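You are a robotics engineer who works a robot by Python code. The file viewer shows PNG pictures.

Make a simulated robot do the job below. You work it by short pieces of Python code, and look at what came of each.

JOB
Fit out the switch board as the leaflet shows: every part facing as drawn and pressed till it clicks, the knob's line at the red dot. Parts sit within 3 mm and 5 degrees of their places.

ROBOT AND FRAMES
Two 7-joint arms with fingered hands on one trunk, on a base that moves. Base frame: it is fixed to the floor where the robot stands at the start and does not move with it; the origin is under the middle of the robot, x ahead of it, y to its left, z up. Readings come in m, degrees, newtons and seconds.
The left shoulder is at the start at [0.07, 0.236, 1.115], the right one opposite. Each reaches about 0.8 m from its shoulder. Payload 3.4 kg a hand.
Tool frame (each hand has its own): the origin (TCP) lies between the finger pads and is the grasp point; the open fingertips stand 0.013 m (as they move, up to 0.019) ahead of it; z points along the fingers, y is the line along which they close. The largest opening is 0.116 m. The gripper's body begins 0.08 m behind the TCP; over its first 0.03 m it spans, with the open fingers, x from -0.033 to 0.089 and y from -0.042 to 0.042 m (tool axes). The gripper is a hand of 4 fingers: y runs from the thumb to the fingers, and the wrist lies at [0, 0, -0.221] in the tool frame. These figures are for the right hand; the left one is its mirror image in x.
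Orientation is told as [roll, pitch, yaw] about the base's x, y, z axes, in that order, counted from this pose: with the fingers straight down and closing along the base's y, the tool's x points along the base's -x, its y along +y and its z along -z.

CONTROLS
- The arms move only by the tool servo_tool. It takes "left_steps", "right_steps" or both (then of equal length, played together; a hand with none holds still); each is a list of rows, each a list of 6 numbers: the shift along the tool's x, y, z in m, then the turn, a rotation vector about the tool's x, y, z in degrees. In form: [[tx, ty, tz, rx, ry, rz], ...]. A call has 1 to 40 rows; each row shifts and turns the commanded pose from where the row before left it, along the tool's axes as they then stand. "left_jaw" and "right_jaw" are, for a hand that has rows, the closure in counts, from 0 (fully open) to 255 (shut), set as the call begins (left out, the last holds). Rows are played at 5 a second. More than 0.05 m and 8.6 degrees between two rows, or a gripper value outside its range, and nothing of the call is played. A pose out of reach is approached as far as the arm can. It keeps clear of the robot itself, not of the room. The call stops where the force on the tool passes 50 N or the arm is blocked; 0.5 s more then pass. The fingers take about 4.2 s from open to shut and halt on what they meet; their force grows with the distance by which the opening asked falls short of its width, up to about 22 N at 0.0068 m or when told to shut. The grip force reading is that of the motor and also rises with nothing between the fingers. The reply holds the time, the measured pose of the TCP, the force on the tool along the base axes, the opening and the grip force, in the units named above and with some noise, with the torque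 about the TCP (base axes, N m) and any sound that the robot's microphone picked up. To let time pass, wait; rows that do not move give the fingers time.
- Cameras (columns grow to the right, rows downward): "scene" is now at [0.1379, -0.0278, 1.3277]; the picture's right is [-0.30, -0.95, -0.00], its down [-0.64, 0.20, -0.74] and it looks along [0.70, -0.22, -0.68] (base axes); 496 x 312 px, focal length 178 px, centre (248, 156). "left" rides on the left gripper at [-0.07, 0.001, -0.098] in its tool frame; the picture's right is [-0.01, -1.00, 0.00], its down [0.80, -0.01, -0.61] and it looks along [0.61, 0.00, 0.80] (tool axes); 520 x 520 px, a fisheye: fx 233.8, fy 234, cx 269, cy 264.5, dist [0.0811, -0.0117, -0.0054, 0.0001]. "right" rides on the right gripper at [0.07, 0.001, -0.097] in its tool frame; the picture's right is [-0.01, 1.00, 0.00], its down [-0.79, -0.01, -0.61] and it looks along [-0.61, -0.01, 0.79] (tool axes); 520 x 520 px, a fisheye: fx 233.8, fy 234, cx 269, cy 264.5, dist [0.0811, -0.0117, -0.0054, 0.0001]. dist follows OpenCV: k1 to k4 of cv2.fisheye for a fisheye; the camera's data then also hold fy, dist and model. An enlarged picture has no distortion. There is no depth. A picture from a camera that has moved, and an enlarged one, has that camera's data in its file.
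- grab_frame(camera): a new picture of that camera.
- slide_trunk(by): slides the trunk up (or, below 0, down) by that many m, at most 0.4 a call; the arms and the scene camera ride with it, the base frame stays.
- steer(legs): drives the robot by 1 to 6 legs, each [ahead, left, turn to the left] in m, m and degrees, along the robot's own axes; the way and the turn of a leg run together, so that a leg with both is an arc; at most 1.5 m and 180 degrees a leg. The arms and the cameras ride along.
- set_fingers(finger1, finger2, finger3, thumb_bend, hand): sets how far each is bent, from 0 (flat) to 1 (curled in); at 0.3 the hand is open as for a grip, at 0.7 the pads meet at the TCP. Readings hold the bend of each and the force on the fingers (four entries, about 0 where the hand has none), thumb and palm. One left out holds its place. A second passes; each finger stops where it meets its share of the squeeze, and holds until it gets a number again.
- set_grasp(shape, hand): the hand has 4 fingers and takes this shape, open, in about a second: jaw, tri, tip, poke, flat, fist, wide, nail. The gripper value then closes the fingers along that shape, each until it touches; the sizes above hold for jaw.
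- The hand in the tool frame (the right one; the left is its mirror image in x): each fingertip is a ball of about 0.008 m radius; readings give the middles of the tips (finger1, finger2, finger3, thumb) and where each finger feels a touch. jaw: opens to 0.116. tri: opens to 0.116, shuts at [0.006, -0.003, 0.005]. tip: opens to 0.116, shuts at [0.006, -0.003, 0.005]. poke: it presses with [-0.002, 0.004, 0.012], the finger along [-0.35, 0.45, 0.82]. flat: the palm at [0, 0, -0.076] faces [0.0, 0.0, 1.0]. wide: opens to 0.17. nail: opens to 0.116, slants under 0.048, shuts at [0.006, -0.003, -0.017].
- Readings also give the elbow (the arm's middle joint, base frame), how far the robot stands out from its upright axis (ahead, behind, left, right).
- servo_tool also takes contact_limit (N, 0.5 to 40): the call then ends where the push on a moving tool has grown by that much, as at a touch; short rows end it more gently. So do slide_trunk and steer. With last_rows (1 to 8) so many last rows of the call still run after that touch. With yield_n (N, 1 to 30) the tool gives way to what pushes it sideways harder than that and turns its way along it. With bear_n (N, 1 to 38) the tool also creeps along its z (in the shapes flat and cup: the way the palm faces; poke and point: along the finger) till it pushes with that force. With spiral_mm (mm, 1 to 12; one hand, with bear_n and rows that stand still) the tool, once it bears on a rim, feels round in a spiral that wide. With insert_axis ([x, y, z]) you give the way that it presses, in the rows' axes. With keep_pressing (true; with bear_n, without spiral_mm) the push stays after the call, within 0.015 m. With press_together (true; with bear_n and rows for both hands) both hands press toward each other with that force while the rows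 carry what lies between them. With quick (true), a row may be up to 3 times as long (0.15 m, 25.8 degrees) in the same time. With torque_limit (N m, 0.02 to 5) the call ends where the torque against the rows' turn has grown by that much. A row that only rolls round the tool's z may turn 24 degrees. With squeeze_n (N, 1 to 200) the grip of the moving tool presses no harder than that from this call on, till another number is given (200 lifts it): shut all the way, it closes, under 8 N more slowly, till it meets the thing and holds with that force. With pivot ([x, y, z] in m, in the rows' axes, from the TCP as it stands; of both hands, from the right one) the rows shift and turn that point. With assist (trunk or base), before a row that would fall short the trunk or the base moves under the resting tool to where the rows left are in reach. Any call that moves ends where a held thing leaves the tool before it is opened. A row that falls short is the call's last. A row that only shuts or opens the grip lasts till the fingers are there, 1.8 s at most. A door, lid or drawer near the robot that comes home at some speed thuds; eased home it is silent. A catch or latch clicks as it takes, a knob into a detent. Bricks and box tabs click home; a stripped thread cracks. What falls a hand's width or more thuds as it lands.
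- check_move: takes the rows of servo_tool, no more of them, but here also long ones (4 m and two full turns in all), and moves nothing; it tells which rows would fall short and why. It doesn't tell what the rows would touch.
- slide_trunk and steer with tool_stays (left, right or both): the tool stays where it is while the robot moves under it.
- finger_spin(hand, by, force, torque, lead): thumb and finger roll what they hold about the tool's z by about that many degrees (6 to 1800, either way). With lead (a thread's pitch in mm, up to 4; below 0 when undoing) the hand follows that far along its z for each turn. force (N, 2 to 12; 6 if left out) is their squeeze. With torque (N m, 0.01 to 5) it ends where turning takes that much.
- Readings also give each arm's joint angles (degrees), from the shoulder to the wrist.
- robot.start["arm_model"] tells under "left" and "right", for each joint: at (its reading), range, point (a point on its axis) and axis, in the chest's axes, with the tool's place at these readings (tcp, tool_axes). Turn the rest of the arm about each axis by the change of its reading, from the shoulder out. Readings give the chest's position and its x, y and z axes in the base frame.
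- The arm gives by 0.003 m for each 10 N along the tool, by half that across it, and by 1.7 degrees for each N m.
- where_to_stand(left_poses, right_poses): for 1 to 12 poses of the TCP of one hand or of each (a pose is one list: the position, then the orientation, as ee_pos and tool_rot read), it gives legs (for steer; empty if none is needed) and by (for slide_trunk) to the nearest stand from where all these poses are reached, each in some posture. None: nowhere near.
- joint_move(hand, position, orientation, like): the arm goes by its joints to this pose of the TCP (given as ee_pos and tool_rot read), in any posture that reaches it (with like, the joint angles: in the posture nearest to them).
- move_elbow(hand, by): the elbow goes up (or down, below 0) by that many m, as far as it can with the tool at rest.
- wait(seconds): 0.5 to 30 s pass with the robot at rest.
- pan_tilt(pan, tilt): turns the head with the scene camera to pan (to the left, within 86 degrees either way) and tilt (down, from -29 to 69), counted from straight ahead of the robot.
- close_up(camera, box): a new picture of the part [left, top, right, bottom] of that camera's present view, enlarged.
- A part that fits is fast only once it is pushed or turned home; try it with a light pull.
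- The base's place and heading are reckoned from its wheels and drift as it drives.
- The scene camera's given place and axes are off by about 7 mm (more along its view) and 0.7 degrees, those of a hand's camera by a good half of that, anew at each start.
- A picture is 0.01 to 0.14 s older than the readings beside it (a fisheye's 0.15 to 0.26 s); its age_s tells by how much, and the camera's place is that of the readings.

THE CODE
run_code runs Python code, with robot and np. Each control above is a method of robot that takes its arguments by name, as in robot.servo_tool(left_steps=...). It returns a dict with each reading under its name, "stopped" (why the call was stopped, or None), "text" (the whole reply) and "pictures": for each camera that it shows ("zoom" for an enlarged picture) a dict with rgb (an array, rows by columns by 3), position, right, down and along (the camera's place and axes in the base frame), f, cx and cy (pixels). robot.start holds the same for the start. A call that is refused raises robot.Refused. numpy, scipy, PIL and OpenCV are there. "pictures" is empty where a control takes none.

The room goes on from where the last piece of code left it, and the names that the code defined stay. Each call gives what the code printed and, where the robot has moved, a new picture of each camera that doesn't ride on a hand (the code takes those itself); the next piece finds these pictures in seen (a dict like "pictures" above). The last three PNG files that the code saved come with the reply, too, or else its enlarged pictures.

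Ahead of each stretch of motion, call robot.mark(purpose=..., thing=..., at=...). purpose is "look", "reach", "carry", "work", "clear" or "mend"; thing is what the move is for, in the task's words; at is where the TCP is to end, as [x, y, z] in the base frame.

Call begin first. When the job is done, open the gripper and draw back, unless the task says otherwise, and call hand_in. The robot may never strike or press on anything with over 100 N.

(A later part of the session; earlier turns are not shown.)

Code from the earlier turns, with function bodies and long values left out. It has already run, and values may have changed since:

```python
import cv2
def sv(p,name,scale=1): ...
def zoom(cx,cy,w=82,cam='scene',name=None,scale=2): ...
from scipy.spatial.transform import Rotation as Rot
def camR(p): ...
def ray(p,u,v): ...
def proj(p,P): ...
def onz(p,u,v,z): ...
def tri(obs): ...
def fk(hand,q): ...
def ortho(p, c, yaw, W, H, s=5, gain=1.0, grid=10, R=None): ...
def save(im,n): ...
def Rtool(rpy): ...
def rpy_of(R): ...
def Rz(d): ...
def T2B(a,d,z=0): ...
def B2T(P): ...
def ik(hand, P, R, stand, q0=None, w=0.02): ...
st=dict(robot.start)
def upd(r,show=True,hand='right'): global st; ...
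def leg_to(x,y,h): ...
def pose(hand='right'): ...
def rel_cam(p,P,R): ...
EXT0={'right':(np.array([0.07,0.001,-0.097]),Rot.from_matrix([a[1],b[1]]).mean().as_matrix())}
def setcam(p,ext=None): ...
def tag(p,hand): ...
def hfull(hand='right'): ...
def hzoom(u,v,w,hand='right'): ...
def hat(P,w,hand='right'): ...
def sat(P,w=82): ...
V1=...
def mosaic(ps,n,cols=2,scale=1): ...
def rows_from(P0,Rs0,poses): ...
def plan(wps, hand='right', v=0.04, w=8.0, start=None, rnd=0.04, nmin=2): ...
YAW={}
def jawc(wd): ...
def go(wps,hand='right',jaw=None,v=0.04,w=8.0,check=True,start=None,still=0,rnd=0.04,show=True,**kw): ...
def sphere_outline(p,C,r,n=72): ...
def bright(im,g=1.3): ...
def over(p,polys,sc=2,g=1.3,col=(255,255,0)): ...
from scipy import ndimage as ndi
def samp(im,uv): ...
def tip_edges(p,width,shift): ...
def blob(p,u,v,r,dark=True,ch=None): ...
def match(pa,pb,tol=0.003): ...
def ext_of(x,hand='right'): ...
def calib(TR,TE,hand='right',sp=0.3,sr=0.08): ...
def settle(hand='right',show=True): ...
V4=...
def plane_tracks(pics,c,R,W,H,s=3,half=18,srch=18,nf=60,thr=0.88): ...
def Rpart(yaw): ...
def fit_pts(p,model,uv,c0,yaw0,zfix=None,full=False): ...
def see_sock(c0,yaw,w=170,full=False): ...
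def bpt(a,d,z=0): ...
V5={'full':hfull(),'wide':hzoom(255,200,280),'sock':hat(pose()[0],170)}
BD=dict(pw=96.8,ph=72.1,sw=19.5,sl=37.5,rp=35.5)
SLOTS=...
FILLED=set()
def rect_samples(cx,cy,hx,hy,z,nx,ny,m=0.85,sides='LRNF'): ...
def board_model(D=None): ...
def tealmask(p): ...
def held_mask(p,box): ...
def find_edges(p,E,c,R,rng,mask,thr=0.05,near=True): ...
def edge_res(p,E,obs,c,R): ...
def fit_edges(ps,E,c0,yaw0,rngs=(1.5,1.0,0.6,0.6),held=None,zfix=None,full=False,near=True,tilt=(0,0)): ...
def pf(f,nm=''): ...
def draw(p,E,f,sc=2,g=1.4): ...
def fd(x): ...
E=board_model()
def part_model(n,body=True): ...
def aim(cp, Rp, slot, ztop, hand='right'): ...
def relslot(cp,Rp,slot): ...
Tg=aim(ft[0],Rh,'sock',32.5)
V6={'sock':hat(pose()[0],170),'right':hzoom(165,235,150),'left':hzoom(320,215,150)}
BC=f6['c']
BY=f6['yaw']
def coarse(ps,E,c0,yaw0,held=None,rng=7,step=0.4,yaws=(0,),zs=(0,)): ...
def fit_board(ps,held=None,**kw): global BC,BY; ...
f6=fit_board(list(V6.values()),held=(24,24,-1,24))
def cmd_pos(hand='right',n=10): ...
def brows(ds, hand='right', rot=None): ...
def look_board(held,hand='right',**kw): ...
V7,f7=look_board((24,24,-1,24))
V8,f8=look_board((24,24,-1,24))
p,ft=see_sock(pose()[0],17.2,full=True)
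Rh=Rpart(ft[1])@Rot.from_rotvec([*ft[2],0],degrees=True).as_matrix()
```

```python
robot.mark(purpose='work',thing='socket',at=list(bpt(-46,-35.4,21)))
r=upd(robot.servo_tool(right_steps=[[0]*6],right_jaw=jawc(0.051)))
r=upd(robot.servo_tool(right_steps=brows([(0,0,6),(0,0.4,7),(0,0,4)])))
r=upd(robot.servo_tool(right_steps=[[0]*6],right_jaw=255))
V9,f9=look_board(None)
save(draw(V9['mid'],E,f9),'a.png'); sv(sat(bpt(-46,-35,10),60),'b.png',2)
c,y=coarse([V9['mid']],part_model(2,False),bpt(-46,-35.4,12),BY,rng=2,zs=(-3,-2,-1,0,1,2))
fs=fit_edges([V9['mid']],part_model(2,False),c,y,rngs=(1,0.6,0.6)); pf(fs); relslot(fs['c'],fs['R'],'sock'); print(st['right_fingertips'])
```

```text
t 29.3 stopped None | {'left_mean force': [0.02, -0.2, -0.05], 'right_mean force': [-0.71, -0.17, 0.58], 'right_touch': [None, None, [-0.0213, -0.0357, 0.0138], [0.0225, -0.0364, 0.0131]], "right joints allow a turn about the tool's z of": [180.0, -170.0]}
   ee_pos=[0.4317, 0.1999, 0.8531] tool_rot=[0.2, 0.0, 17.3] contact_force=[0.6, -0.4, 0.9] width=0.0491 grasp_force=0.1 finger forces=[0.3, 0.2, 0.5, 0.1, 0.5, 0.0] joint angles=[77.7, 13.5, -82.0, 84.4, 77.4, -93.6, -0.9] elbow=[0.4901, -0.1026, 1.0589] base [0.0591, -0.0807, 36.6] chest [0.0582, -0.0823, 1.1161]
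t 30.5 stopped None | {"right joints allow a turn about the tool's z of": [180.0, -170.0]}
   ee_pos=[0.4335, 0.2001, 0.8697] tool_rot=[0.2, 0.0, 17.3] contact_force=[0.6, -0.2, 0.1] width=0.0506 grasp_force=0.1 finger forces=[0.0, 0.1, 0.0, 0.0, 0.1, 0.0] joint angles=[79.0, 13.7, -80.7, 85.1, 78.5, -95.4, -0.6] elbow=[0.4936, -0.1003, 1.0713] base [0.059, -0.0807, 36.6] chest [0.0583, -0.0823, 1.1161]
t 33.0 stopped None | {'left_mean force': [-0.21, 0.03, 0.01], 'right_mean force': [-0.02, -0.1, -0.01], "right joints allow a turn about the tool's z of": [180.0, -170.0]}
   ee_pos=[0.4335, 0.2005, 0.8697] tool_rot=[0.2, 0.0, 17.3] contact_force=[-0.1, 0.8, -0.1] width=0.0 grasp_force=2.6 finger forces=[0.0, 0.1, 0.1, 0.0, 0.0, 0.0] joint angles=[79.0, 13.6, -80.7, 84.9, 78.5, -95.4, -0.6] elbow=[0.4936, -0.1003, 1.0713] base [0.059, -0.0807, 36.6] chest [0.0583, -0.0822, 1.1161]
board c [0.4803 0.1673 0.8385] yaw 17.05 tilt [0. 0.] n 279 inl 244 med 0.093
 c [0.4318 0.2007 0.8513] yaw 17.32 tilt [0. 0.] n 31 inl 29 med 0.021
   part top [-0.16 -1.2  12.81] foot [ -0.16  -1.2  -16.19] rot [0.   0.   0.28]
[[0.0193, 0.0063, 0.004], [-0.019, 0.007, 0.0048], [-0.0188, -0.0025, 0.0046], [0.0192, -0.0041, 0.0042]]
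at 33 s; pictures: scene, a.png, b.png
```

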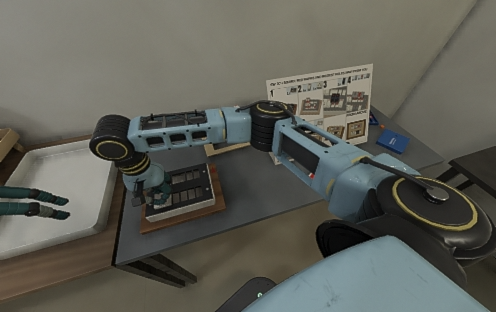

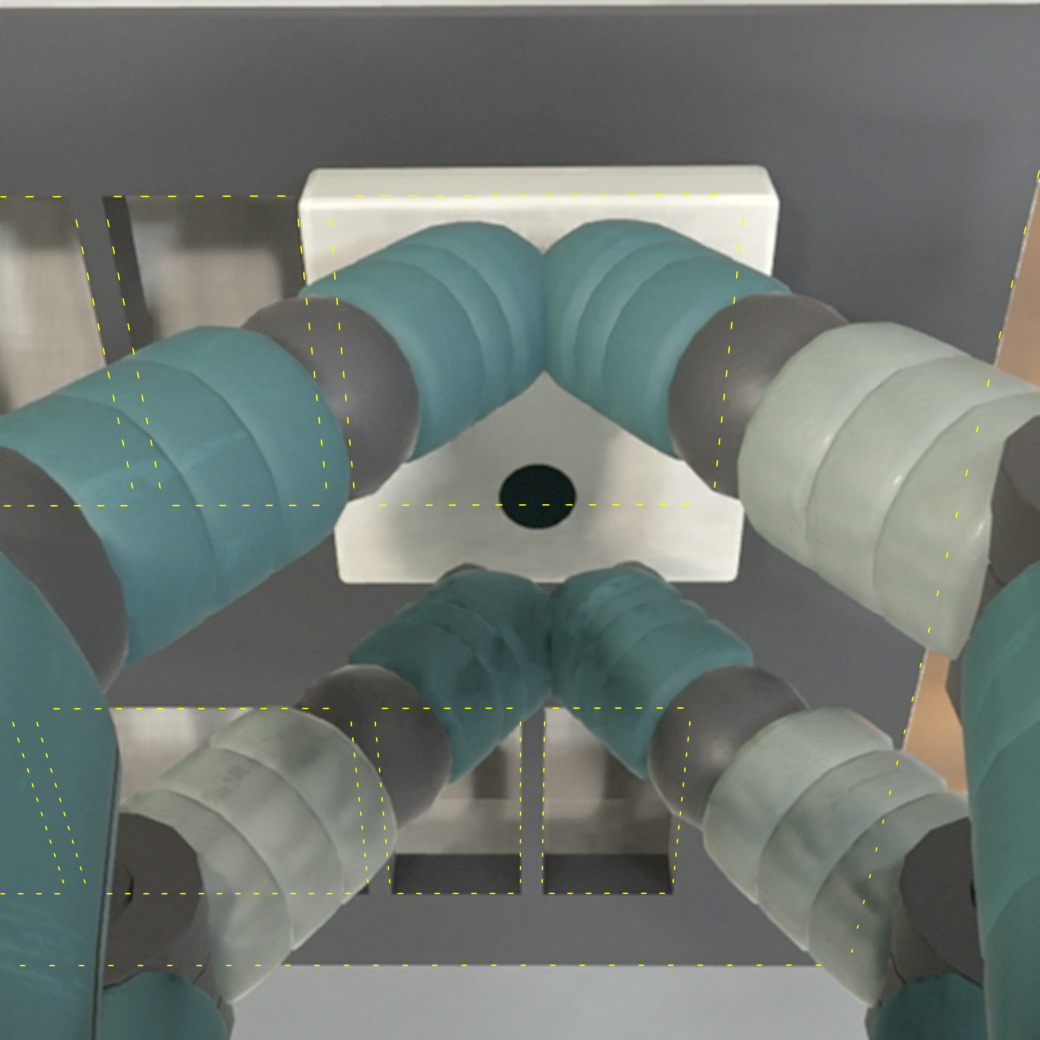

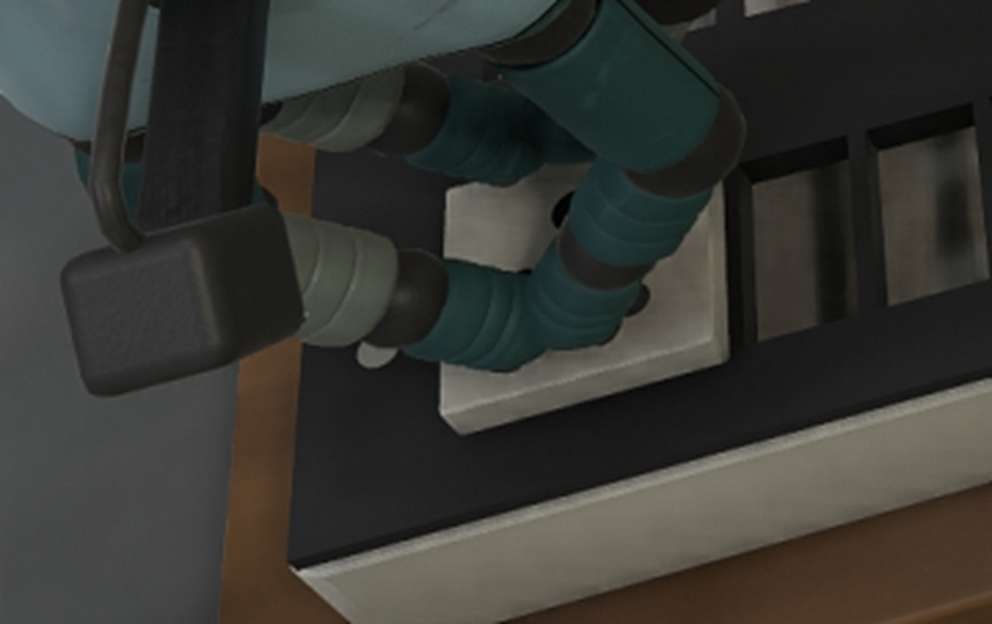

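```python
r=upd(robot.servo_tool(right_steps=brows([(1,0,-4)]+[(0,0,-2)]*8,),contact_limit=25)); print(r['text'])
V9,f9=look_board(None)
def part_model2(n):
    hx=(23*n-1)/2; return np.vstack([rect_samples(0,0,hx-0.1,22.4,-0.2,8*n,30,0.9,'LRF'),rect_samples(0,0,hx,22.5,-8,8*n,0,0.75,'N')])
c,y=coarse([V9['mid']],part_model2(2),bpt(-46,-35.4,9),BY,rng=2,zs=(-2,-1,0,1,2))
fs=fit_edges([V9['mid']],part_model2(2),c,y,rngs=(1,0.6,0.6)); pf(fs); relslot(fs['c'],fs['R'],'sock')
save(draw(V9['mid'],part_model2(2),fs),'a.png'); sv(sat(bpt(-46,-35,10),60),'b.png',2)
```

```text
t 35.6 stopped stopped in row 9 (right hand): the force on the tool changed by as much as was asked; the commanded pose now lies on the row's line, as far along as the tool got | {"right joints allow a turn about the tool's z of": [180.0, -170.0], 'heard': 'snap', 'stopped in row 9 (right hand)': "the force on the tool changed by as much as was asked; the commanded pose now lies on the row's line, as far along as the tool got"}
   ee_pos=[0.4335, 0.2006, 0.8606] tool_rot=[0.5, -0.6, 17.2] contact_force=[-1.1, -0.5, 2.3] width=0.0 grasp_force=14.7 finger forces=[0.0, 0.1, 0.0, 0.0, 0.0, 0.0] joint angles=[78.1, 13.8, -81.0, 85.3, 77.2, -94.4, -0.5] elbow=[0.4914, -0.1015, 1.0635] base [0.059, -0.0807, 36.6] chest [0.0579, -0.0826, 1.1157]
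time_s: 35.6
left_ee_pos: [0.3014, 0.3737, 0.9902]
left_tool_rot: [0.0, 0.1, 36.9]
left_contact_force: [-1.1, -0.7, -1.0]
left_ft_torque: [0.01, 0.0, -0.01]
left_width: 0.116
left_grasp_force: 0.1
left_shape: jaw
left_bend: [0.3, 0.3, 0.3, 0.3]
left_finger forces: [0.0, 0.1, 0.1, 0.1, 0.1, 0.0]
left_fingertips: [[-0.0187, 0.0661, 0.0059], [0.0195, 0.0663, 0.0048], [0.0189, -0.0663, 0.0049], [-0.0188, -0.066, 0.0054]]
left_joint angles: [77.4, 46.4, -56.6, 101.4, -94.3, 115.3, -38.5]
left_elbow: [0.0264, 0.4132, 1.0848]
right_ee_pos: [0.4335, 0.2006, 0.8606]
right_tool_rot: [0.5, -0.6, 17.2]
right_contact_force: [-1.1, -0.5, 2.3]
right_ft_torque: [0.0, 0.0, 0.01]
right_width: 0.0
right_grasp_force: 14.7
right_shape: jaw
right_bend: [0.71, 0.71, 0.72, 0.72]
right_finger forces: [0.0, 0.1, 0.0, 0.0, 0.0, 0.0]
right_fingertips: [[0.0193, 0.0063, 0.004], [-0.0192, 0.0068, 0.0042], [-0.0188, -0.0025, 0.0046], [0.0188, -0.0046, 0.0026]]
right_joint angles: [78.1, 13.8, -81.0, 85.3, 77.2, -94.4, -0.5]
right_elbow: [0.4914, -0.1015, 1.0635]
right joints allow a turn about the tool's z of: [180.0, -170.0]
trunk travel left (down, up): [-0.622, 0.318]
robot x, y, heading: [0.059, -0.0807, 36.6]
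stands out: [0.567, 0.263, 0.495, 0.337]
chest position: [0.0579, -0.0826, 1.1157]
chest axes: [[0.8009, 0.5988, -0.0027], [-0.5988, 0.8009, -0.0008], [0.0017, 0.0022, 1.0]]
head pan, tilt: [-38.0, 47.9]
heard: snap
stopped in row 9 (right hand): the force on the tool changed by as much as was asked; the commanded pose now lies on the row's line, as far along as the tool got
board c [0.4801 0.1669 0.8379] yaw 17.05 tilt [0. 0.] n 251 inl 216 med 0.070
 c [0.4316 0.2    0.8492] yaw 17.37 tilt [0. 0.] n 44 inl 40 med 0.024
   part top [ 0.14 -1.23 11.28] foot [  0.14  -1.23 -17.72] rot [0.   0.   0.32]
at 36 s; pictures: scene, a.png, b.png
```

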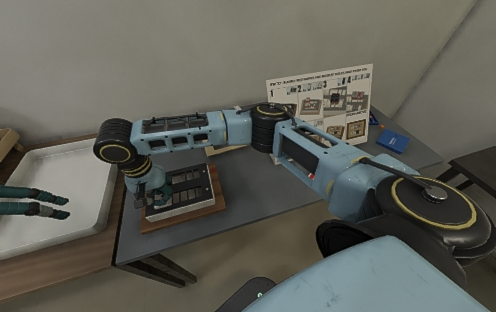

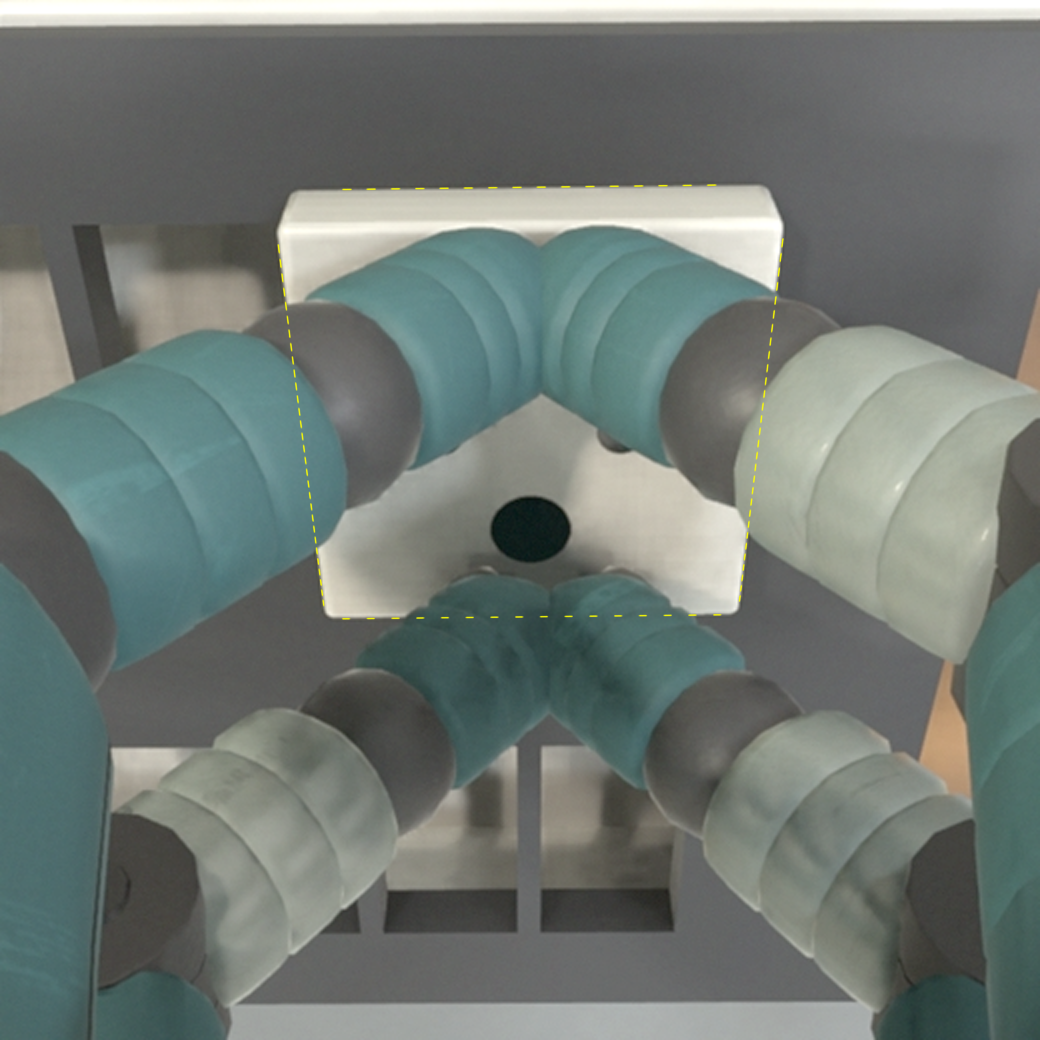

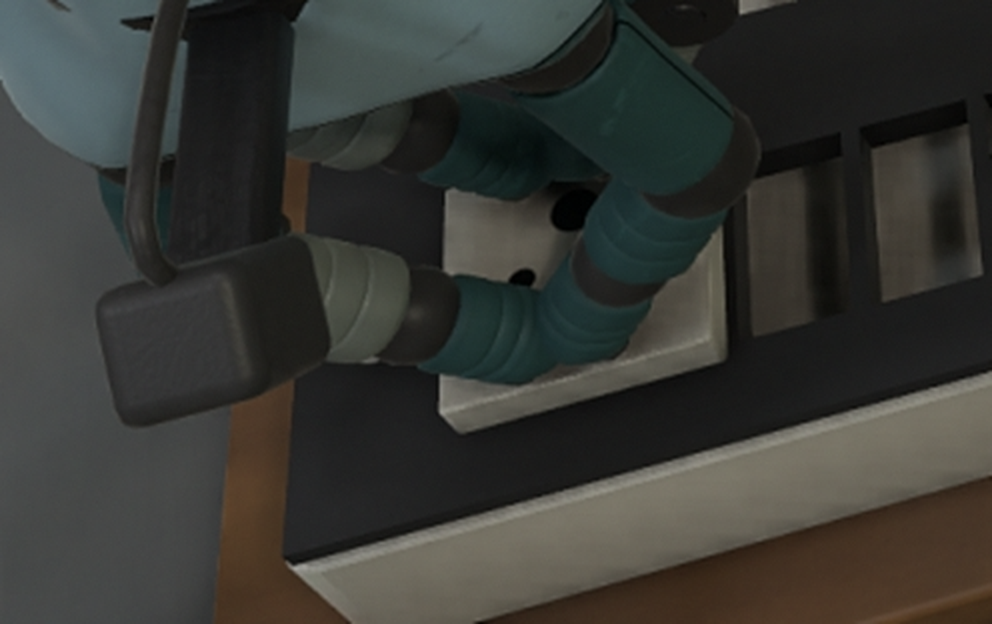

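```python
FILLED.add('sock')
def scene_board(init=None,w=82):
    c0=init if init is not None else BC+np.array([0.008,-0.013,0])
    Rb=Rpart(BY); ps=[sat(c0+Rb@np.array([a,d,0])/1000,w) for a,d in ((-45,-35),(45,-35),(-45,35),(45,35))]
    E=board_model(); c,y=coarse(ps,E,c0,BY,None,rng=16,step=0.6,yaws=(-1,0,1),zs=(-12,-6,0,6))
    f=fit_edges(ps,E,c,y,rngs=(2,1.5,1,0.8),full=True); pf(f,'scene'); return ps,f
def inboard(p,f):
    q=dict(setcam(p) if 'hand' in p else p); M=f['R'].T@camR(q); q['position']=f['R'].T@(q['position']-f['c']); q['right'],q['down'],q['along']=M.T; q.pop('hand',None); return q
sp,sf=scene_board()
A=inboard(V9['mid'],f9); B=inboard(sp[0],sf)
Q=np.array([-46,-35.4+10.5,9])/1000
ua=blob(A,*proj(A,Q)[0],28); ub=proj(B,Q)[0]
print('hand ray at z',[onz(A,*ua,z/1000)*1000-[-46,-24.9,0] for z in (8,9,10)])
def boxlines(a,d,hx,hy,z0,z1):
    C=np.array([[a-hx,d-hy],[a+hx,d-hy],[a+hx,d+hy],[a-hx,d+hy],[a-hx,d-hy]]); return [np.c_[C,np.full(5,z)]/1000 for z in (z0,z1)]
save(over(B,[proj(B,l) for l in boxlines(-46,-35.4,22.5,22.5,0,8)],3),'a.png'); save(over(A,[proj(A,l) for l in boxlines(-46,-35.4,22.5,22.5,0,8)],2,1),'b.png')
```

```text
scene c [0.4909 0.1563 0.8369] yaw 16.22 tilt [ 0.42 -0.82] n 1160 inl 963 med 0.123
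hand ray at z [array([-0.0759,  2.3987,  8.    ]), array([-0.0585,  1.6781,  9.    ]), array([-0.041 ,  0.9576, 10.    ])]
at 36 s; pictures: a.png, b.png
```

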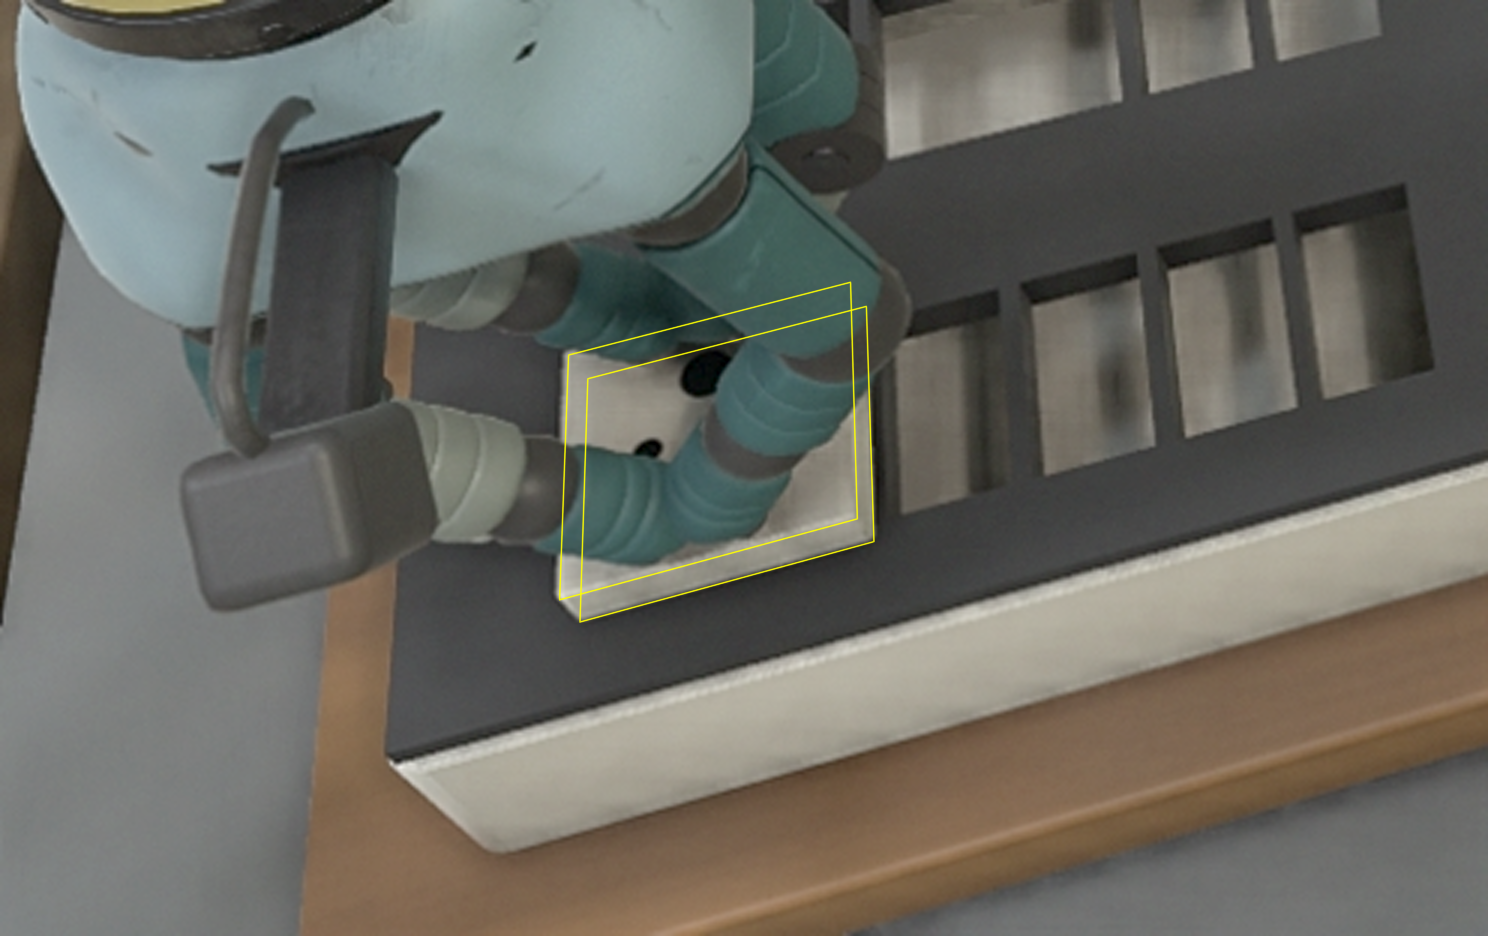

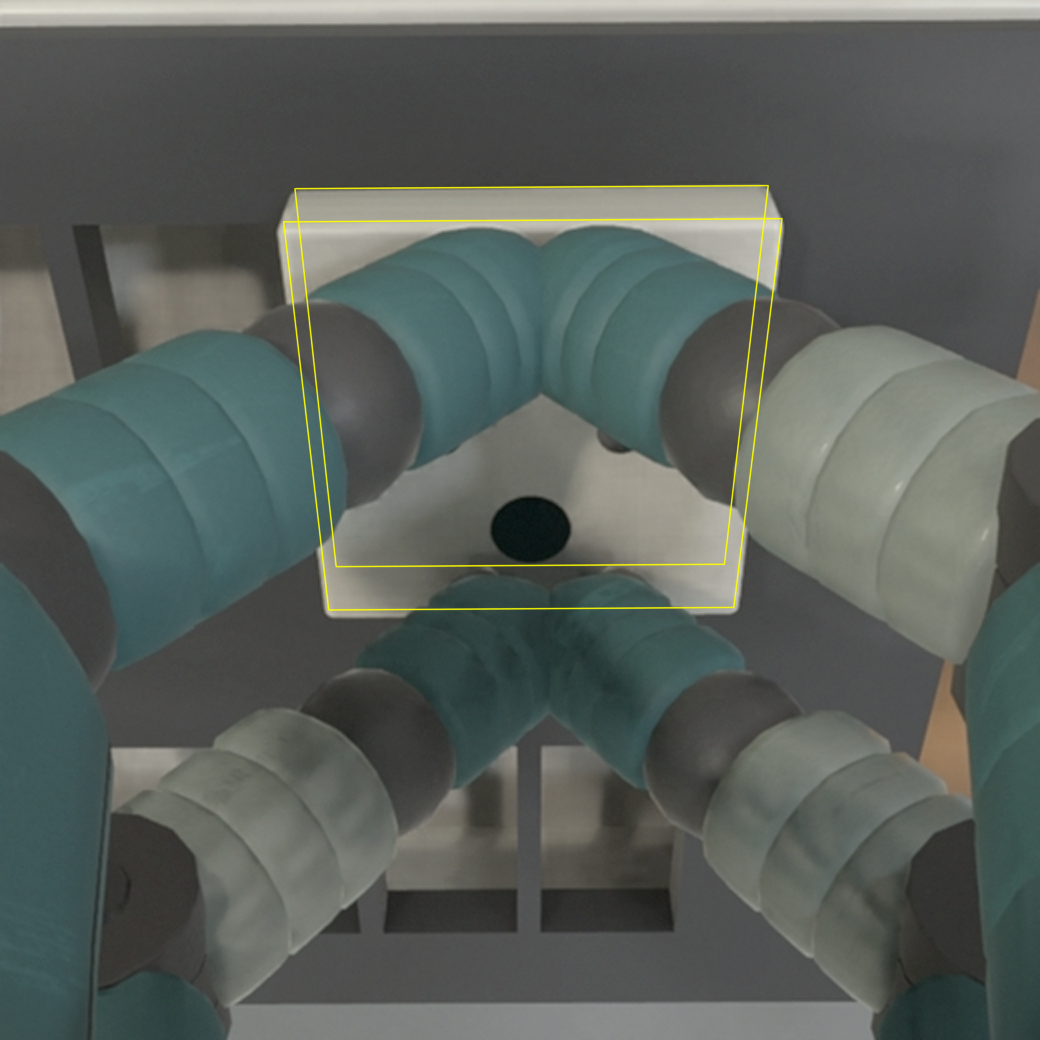

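```python
p=setcam(V1['above']); save(ortho(p,[0.597,-0.512,0.8105],137,70,70,s=8),'a.png')
def check_path(wps,hand='right'):
    P0=np.array(st[hand+'_ee_pos'],float); e0=np.array(st[hand+'_tool_rot'],float)
    if hand in YAW: e0[2]+=360*round((YAW[hand]-e0[2])/360)
    K=np.array([np.r_[P0,e0]]+[np.r_[p,e] for p,e in wps],float); Q=[]
    for a,b in zip(K[:-1],K[1:]):
        n=int(max(np.abs(b[3:]-a[3:]).max()//60,0))+1; Q+=[a+(b-a)*(i+1)/n for i in range(n)]
    return len(Q),robot.check_move(**{hand+'_steps':rows_from(P0,Rtool(e0),[(q[:3],Rtool(q[3:])) for q in Q])})['text']
def slotp(s,z=0): return bpt(SLOTS[s][0],SLOTS[s][1]*BD['rp'],z)
for s_ in ('f1','n3','n6'):
  for y0,y1 in ((-43,-163),(-223,17)):
    print(s_,y0,check_path([(bpt(-46,-35,80),[0,0,17]),([0.597,-0.512,0.9],[0,0,y0]),([0.597,-0.512,0.812],[0,0,y0]),([0.597,-0.512,0.9],[0,0,y0]),(slotp(s_,80),[0,0,y1]),(slotp(s_,15),[0,0,y1])]))
stn=[0.0585,-0.083,36.8,1.1153]
for s_ in ('f1','n3','n6'): print(ik('right',slotp(s_,15),Rtool([0,0,-163]),stn,q0=[78,13,-81,85,77,-94,170])[0])
```

```text
f1 -43 (9, 'every row is in reach\nright fingertips at the last pose, as now bent (base frame): [[0.516, 0.232, 0.847], [0.48, 0.219, 0.848], [0.477, 0.229, 0.848], [0.513, 0.241, 0.848]]')
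f1 -223 (14, 'every row is in reach\nright fingertips at the last pose, as now bent (base frame): [[0.476, 0.232, 0.848], [0.512, 0.244, 0.847], [0.515, 0.234, 0.847], [0.479, 0.222, 0.849]]')
n3 -43 (9, 'every row is in reach\nright fingertips at the last pose, as now bent (base frame): [[0.462, 0.167, 0.848], [0.426, 0.154, 0.848], [0.423, 0.164, 0.848], [0.459, 0.176, 0.849]]')
n3 -223 (14, 'every row is in reach\nright fingertips at the last pose, as now bent (base frame): [[0.422, 0.167, 0.848], [0.458, 0.179, 0.848], [0.461, 0.169, 0.848], [0.425, 0.157, 0.849]]')
n6 -43 (9, 'every row is in reach\nright fingertips at the last pose, as now bent (base frame): [[0.483, 0.101, 0.848], [0.447, 0.088, 0.849], [0.444, 0.098, 0.849], [0.48, 0.11, 0.849]]')
n6 -223 (14, 'every row is in reach\nright fingertips at the last pose, as now bent (base frame): [[0.443, 0.101, 0.849], [0.479, 0.113, 0.848], [0.482, 0.104, 0.848], [0.446, 0.091, 0.85]]')
[ 86.9704   7.1799 -93.4648  61.8861  89.2806 -85.2298 164.6275]
[ 90.5101  20.6799 -97.8384  91.9532  90.3492 -82.3273 181.0142]
[ 90.7654  35.0357 -98.1937 105.7038  88.6279 -82.3643 180.5117]
at 36 s; pictures: scene, a.png
```

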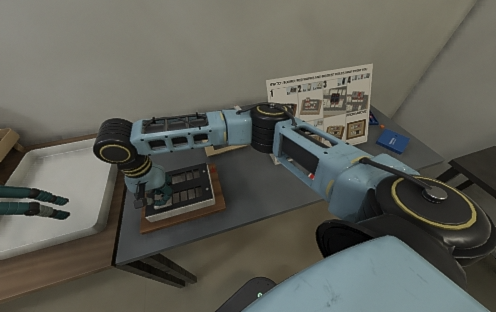

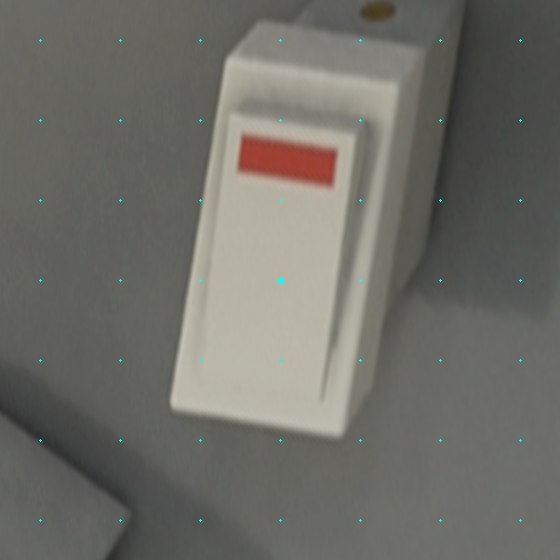

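```python
robot.mark(purpose='reach',thing='switch',at=[0.5943,-0.5086,0.812])
P,_=pose()
r=go([(P+[0,0,0.045],[0,0,17]),([0.5943,-0.5086,0.885],[0,0,-52]),([0.5943,-0.5086,0.842],[0,0,-52])],v=0.045,jaw=jawc(0.036),still=2)
def fit_part(c0,yaw,n=1,w=130,rng=6,yaws=(-4,-2,0,2,4),zs=(-2,0,2),full=False,hand='right',zfix=None):
    p=hat(c0,w,hand); E=part_model3(n); c,y=coarse([p],E,c0,yaw,rng=rng,yaws=yaws,zs=zs)
    f=fit_edges([p],E,c,y,rngs=(1.2,0.8,0.6,0.6),full=full,zfix=zfix); pf(f,'part'); f['p']=p; f['E']=E
    P,R=pose(hand); f['intool']=R.T@(f['c']-P)*1000; print('   in tool',f['intool'].round(2)); return f
def part_model3(n,body=True):
    hx=(23*n-1)/2; E=[rect_samples(0,0,hx,22.5,-0.3,8*n,30,0.9,'LRF'),rect_samples(0,0,hx,22.5,-8.5,8*n,0,0.75,'N')]
    if body: E.append(rect_samples(0,0,hx-1.5,18.5,-28.7,8*n,0,0.75,'N'))
    return np.vstack(E)
f=fit_part([0.5943,-0.5086,0.8105],-52)
mosaic([draw(f['p'],f['E'],f,1.5,1.2),hfull()],'a.png')
```

```text
t 40.8 stopped None | {'left_mean force': [-0.36, -0.08, 0.04], 'right_mean force': [0.15, -0.02, -0.16], "right joints allow a turn about the tool's z of": [210.0, -130.0]}
   ee_pos=[0.5967, -0.5087, 0.8435] tool_rot=[-0.6, 0.2, -51.5] contact_force=[0.2, 0.3, -0.2] width=0.0357 grasp_force=0.1 finger forces=[0.1, 0.0, 0.0, 0.0, 0.0, 0.0] joint angles=[70.6, 122.8, -91.8, 91.8, 100.1, -72.3, -34.5] elbow=[0.3071, -0.5006, 1.1529] base [0.059, -0.0807, 36.6] chest [0.0584, -0.0843, 1.1161]
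   rows 22 err mm [ 2.4 -0.1  1.5]
part c [ 0.5938 -0.5086  0.8123] yaw -52.34 tilt [0. 0.] n 83 inl 75 med 0.022
   in tool [ 1.76 -1.83 31.22]
at 41 s; pictures: scene, a.png
```

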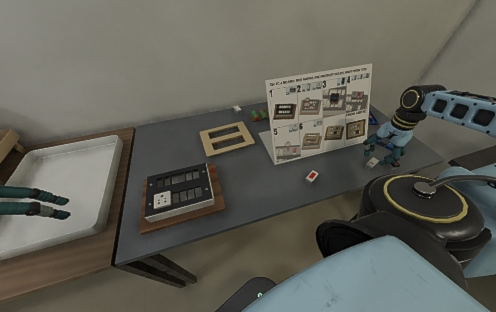

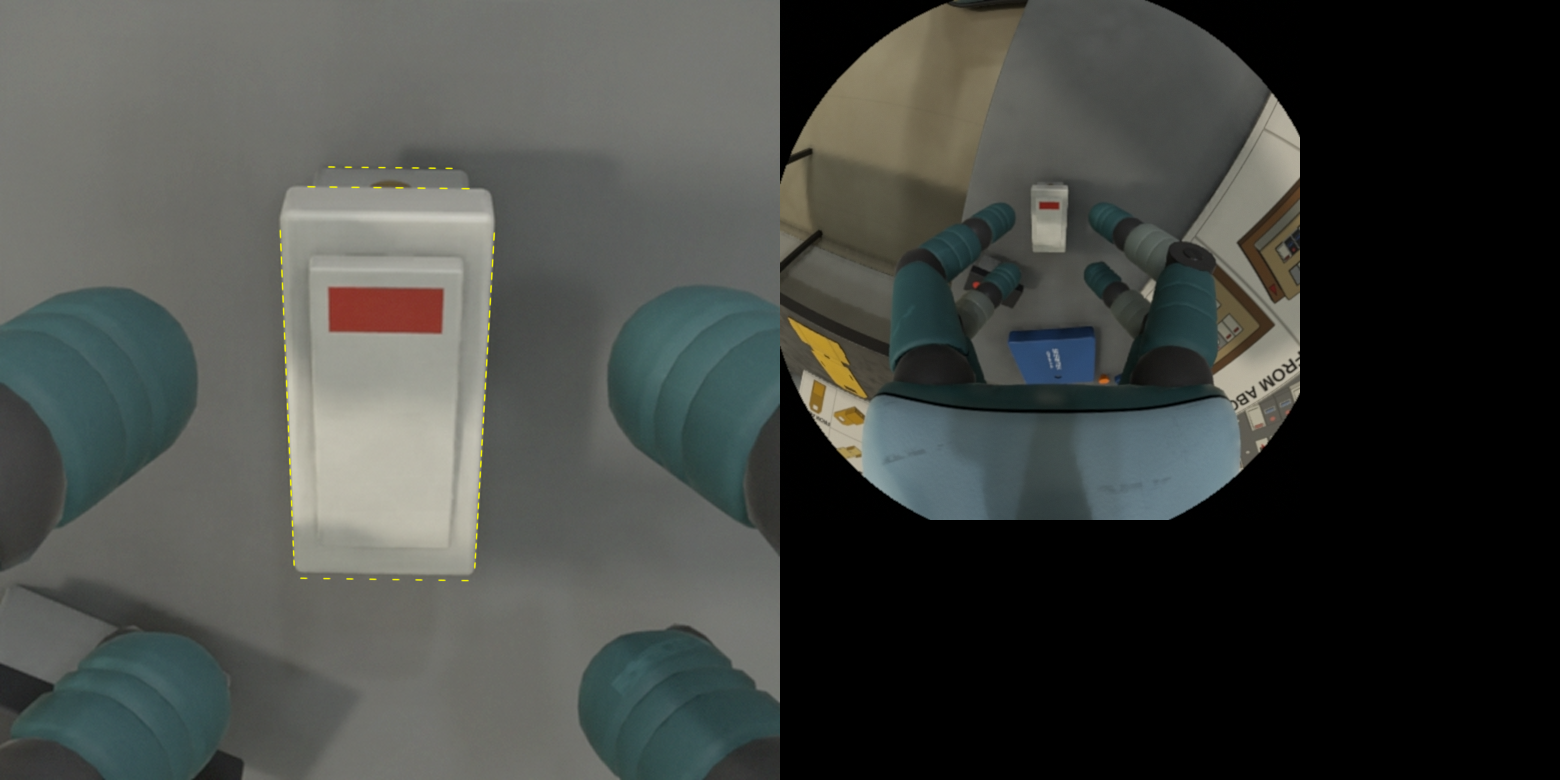

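```python
def part_model3(n,body=True):
    hx=(23*n-1)/2; E=[rect_samples(0,0,hx+0.1,22.5,-0.75,8*n,20,0.9,'LR'),rect_samples(0,0,hx,22.42,-0.34,24,0,0.8,'F'),rect_samples(0,0,hx,22.5,-8.2,16,0,0.75,'N')]
    if body: E.append(rect_samples(0,0,hx-1.5,18.5,-28.4,10,0,0.75,'N'))
    return np.vstack(E)
pp=setcam(V4['sock']); fq=fit_edges([pp],part_model3(2),[0.6129,-0.441,0.8098],-33,rngs=(1,0.8)); pf(fq,'socket ref'); print(edge_res(pp,part_model3(2),fq['obs'][0],fq['c'],fq['R'])[::4].round(2))
f=fit_part(f['c'],f['yaw'],rng=2,yaws=(0,),zs=(-3,-2,-1,0)); print(edge_res(f['ps'][0],f['E'],f['obs'][0],f['c'],f['R'])[::4].round(2))
def pick(f,n=1,dz=0.0015,hand='right',sq=15):
    r=go([(f['c']+[0,0,dz],[0,0,f['yaw']])],hand=hand,v=0.02,still=1)
    g=fit_part(f['c'],f['yaw'],n,w=150 if n==1 else 170,rng=4,yaws=(-1,0,1),zs=(-2,-1,0,1,2),hand=hand); o=g['intool']
    if g['inl']>45 and abs(o[0])<1.6 and abs(o[1])<3 and -0.8<o[2]<3:
        r=upd(robot.servo_tool(**{hand+'_steps':[[0]*6],hand+'_jaw':255},squeeze_n=sq),hand=hand)
        g=fit_part(pose(hand)[0],g['yaw'],n,w=150 if n==1 else 170,rng=3,yaws=(-1,0,1),zs=(-2,-1,0,1),hand=hand)
    else: print('NOT GRIPPED')
    return g
g=pick(f); save(draw(g['p'],g['E'],g,2,1.2),'a.png')
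```

```text
socket ref c [ 0.6129 -0.4409  0.8097] yaw -33.03 tilt [0. 0.] n 90 inl 90 med 0.020
[-0.03 -0.01  0.01  0.02  0.01  0.03  0.02  0.01 -0.    0.    0.02  0.01  0.01  0.03  0.01 -0.08  0.03  0.1   0.02  0.11 -0.09 -0.08 -0.08]
part c [ 0.5941 -0.5089  0.8107] yaw -52.47 tilt [0. 0.] n 90 inl 90 med 0.059
   in tool [ 1.33 -1.83 32.87]
[ 0.03  0.08  0.11  0.1   0.15  0.13  0.12  0.12  0.1   0.05 -0.01  0.01 -0.02 -0.02 -0.05 -0.03  0.03 -0.01  0.01  0.02 -0.16 -0.21 -0.22]
t 42.0 stopped None | {"right joints allow a turn about the tool's z of": [210.0, -130.0]}
   ee_pos=[0.5944, -0.5104, 0.813] tool_rot=[0.0, -0.1, -52.4] contact_force=[-0.5, 0.5, 0.5] width=0.0357 grasp_force=0.0 finger forces=[0.1, 0.0, 0.0, 0.0, 0.1, 0.0] joint angles=[70.8, 121.7, -97.2, 91.3, 100.0, -66.4, -33.9] elbow=[0.3115, -0.5, 1.1546] base [0.0591, -0.0807, 36.6] chest [0.0585, -0.0843, 1.1161]
   rows 5 err mm [ 0.3 -1.5  0.8]
part c [ 0.5948 -0.5098  0.8082] yaw -52.41 tilt [0. 0.] n 90 inl 88 med 0.056
   in tool [0.29 0.66 4.82]
NOT GRIPPED
at 42 s; pictures: scene, a.png
```

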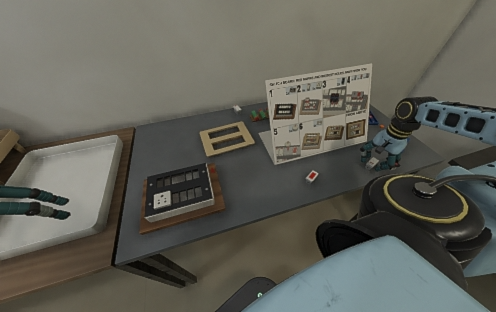

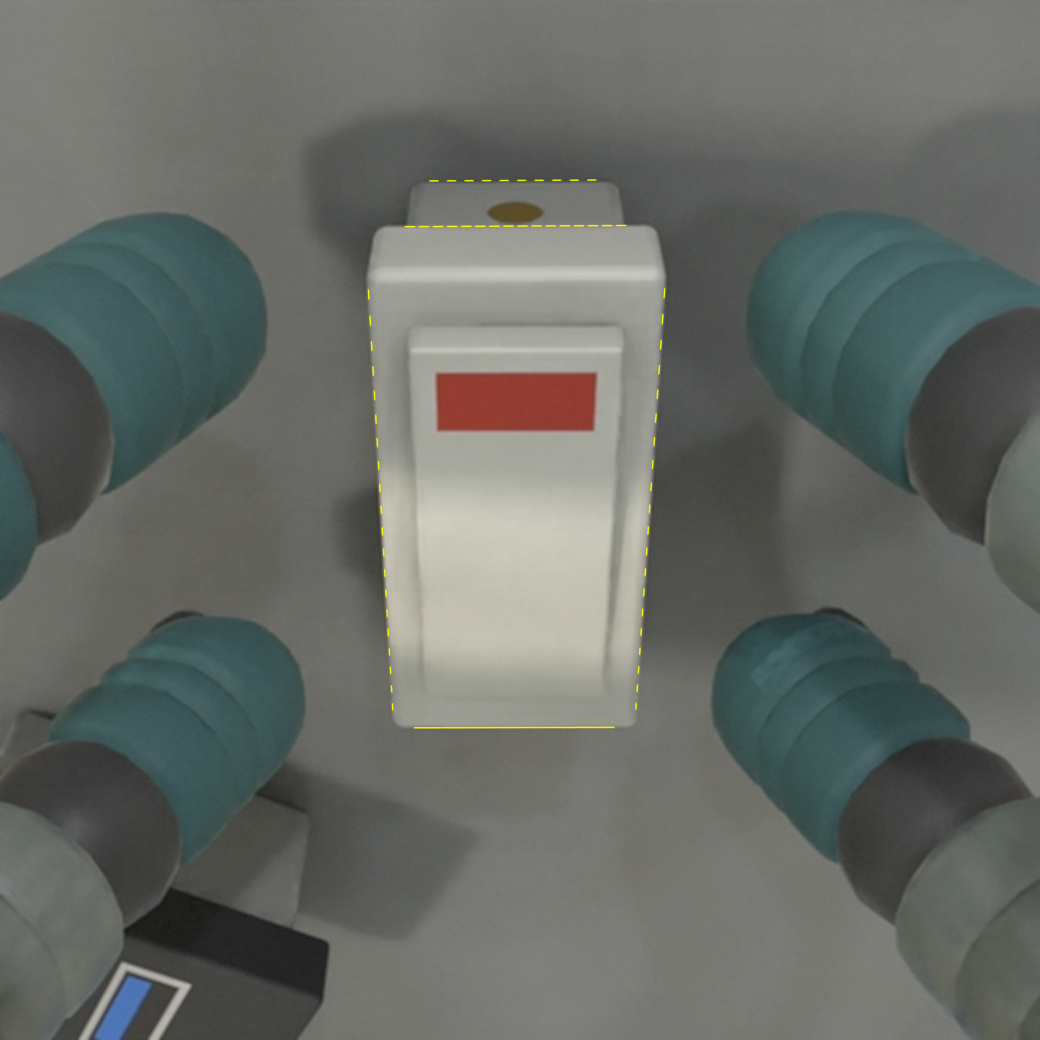

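```python
g=fit_part(g['c'],g['yaw'],1,w=150,rng=4,yaws=(0,),zs=(-1,0,1,2,3)); print(g['p']['age_s'])
settle()
g=fit_part(g['c'],g['yaw'],1,w=150,rng=4,yaws=(0,),zs=(-1,0,1,2,3)); print(edge_res(g['ps'][0],g['E'],g['obs'][0],g['c'],g['R'])[::4].round(2)); print(cmd_pos())
```

```text
part c [ 0.5947 -0.5097  0.8082] yaw -52.39 tilt [0. 0.] n 90 inl 90 med 0.046
   in tool [0.32 0.67 4.77]
0.227
   settled t 42.5 [0.5945, -0.5104, 0.8129] [0.0, -0.1, -52.4] moved [ 0.1  0.  -0.1] F [-0.22, 0.24, -0.28] w 0.0357 {}
part c [ 0.595  -0.5101  0.8108] yaw -52.41 tilt [0. 0.] n 90 inl 88 med 0.065
   in tool [-0.06  0.64  2.11]
[ 0.03  0.06  0.08  0.08  0.02  0.07  0.1   0.13  0.11  0.    0.02  0.02  0.   -0.01 -0.06 -0.07  0.02 -0.    0.37  0.   -0.16 -0.16 -0.14]
[ 0.5944 -0.5093  0.8131]
at 43 s; pictures: scene, 203_zoom.png, 205_zoom.png
```

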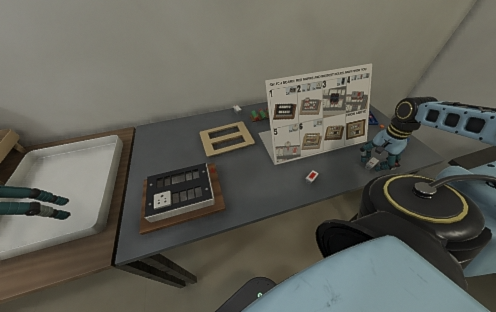

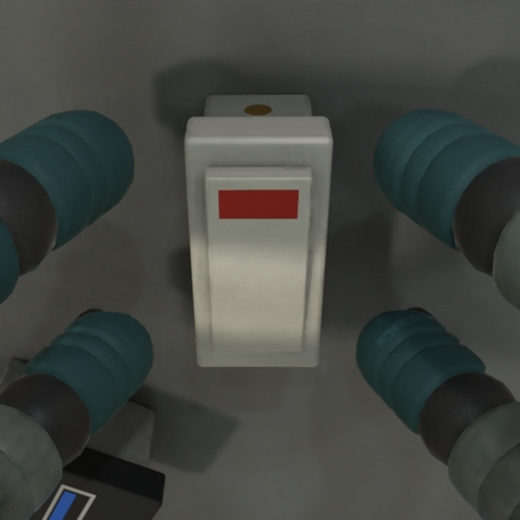

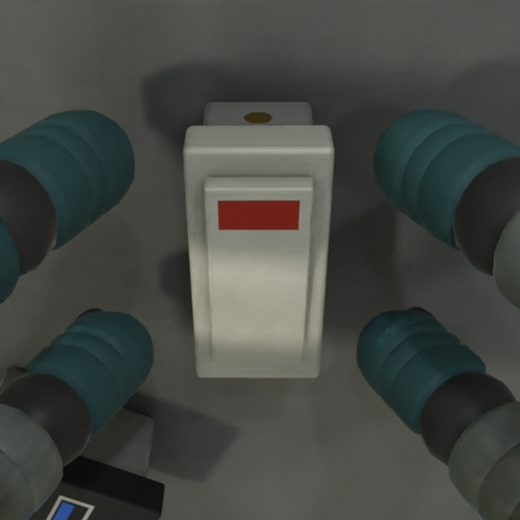

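```python
def grip(g,n=1,hand='right',sq=15):
    r=upd(robot.servo_tool(**{hand+'_steps':[[0]*6],hand+'_jaw':255},squeeze_n=sq),hand=hand)
    return fit_part(pose(hand)[0],g['yaw'],n,w=150 if n==1 else 170,rng=3,yaws=(-1,0,1),zs=(-2,-1,0,1),hand=hand)
def pick(f,n=1,dz=0.0012,hand='right',sq=15):
    r=go([(f['c']+[0,0,dz],[0,0,f['yaw']])],hand=hand,v=0.02); settle(hand)
    g=fit_part(f['c'],f['yaw'],n,w=150 if n==1 else 170,rng=4,yaws=(-1,0,1),zs=(-2,-1,0,1,2),hand=hand); o=g['intool']
    if g['inl']>45 and abs(o[0])<1.6 and abs(o[1])<3 and -0.8<o[2]<2.8: g=grip(g,n,hand,sq); g['ok']=True
    else: print('NOT GRIPPED'); g['ok']=False
    return g
def held_ok(hand='right'):
    ff=np.array(st[hand+'_finger forces'])[[0,1,2,4]]; return ff.min()>4
g=grip(g); assert held_ok()
robot.mark(purpose='carry',thing='switch',at=list(slotp('f1',16)))
P,_=pose()
r=go([(P+[0,0,0.085],[0,0,-54]),(slotp('f1',80),[0,0,-163]),(slotp('f1',38),[0,0,-163])],v=0.045,rnd=0.05); settle()
V,fb=look_board((24,13,-3,26))
g=fit_part(pose()[0],-163,1,w=150,rng=3,yaws=(-1,0,1),zs=(-2,-1,0,1))
mosaic([draw(V['mid'],board_model(),fb,1.5),draw(g['p'],g['E'],g,1.5,1.2)],'a.png')
```

```text
t 44.1 stopped None | {'left_mean force': [0.04, 0.36, -0.12], 'right_mean force': [-0.03, 0.06, 0.22], 'right_touch': [[0.0191, 0.0116, 0.0038], [-0.0182, 0.0115, 0.0033], [-0.0191, -0.011, 0.0035], [0.0184, -0.0098, 0.0034]], "right joints allow a turn about the tool's z of": [210.0, -130.0]}
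   ee_pos=[0.5945, -0.5104, 0.8129] tool_rot=[0.0, -0.1, -52.4] contact_force=[0.1, -0.3, -1.1] width=0.0196 grasp_force=14.8 finger forces=[13.9, 13.4, 12.9, 0.0, 14.4, 0.0] joint angles=[70.8, 121.7, -97.2, 91.3, 100.0, -66.3, -33.9] elbow=[0.3115, -0.5, 1.1546] base [0.059, -0.0807, 36.6] chest [0.0584, -0.0843, 1.1161]
part c [ 0.5951 -0.51    0.8112] yaw -53.01 tilt [0. 0.] n 66 inl 62 med 0.041
   in tool [-0.01  0.75  1.68]
t 49.2 stopped None | {'right_touch': [[0.0189, 0.012, 0.0041], [-0.0176, 0.0111, 0.0046], [-0.0197, -0.0107, 0.0047], [0.0176, -0.0096, 0.0039]], "right joints allow a turn about the tool's z of": [10.0, -330.0]}
   ee_pos=[0.4986, 0.2352, 0.8716] tool_rot=[0.2, 0.0, -163.1] contact_force=[-0.7, -0.9, -0.5] width=0.0194 grasp_force=15.1 finger forces=[13.3, 14.1, 13.8, 0.0, 13.6, 0.0] joint angles=[77.7, 5.5, -73.3, 61.8, 71.6, -97.5, 163.2] elbow=[0.4712, -0.0697, 1.0645] base [0.059, -0.0807, 36.6] chest [0.0591, -0.0818, 1.1157]
   rows 22 err mm [ 1.5  3.  -4.3]
   settled t 49.7 [0.4988, 0.2347, 0.8712] [0.2, 0.0, -163.0] moved [ 0.2 -0.5 -0.4] F [0.43, -0.2, 0.17] w 0.0194 {}
board c [0.4793 0.166  0.8375] yaw 17.21 tilt [0. 0.] n 216 inl 166 med 0.152
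part c [0.4992 0.2342 0.87  ] yaw -163.86 tilt [0. 0.] n 66 inl 63 med 0.028
   in tool [0.21 0.54 1.23]
at 50 s; pictures: scene, a.png
```

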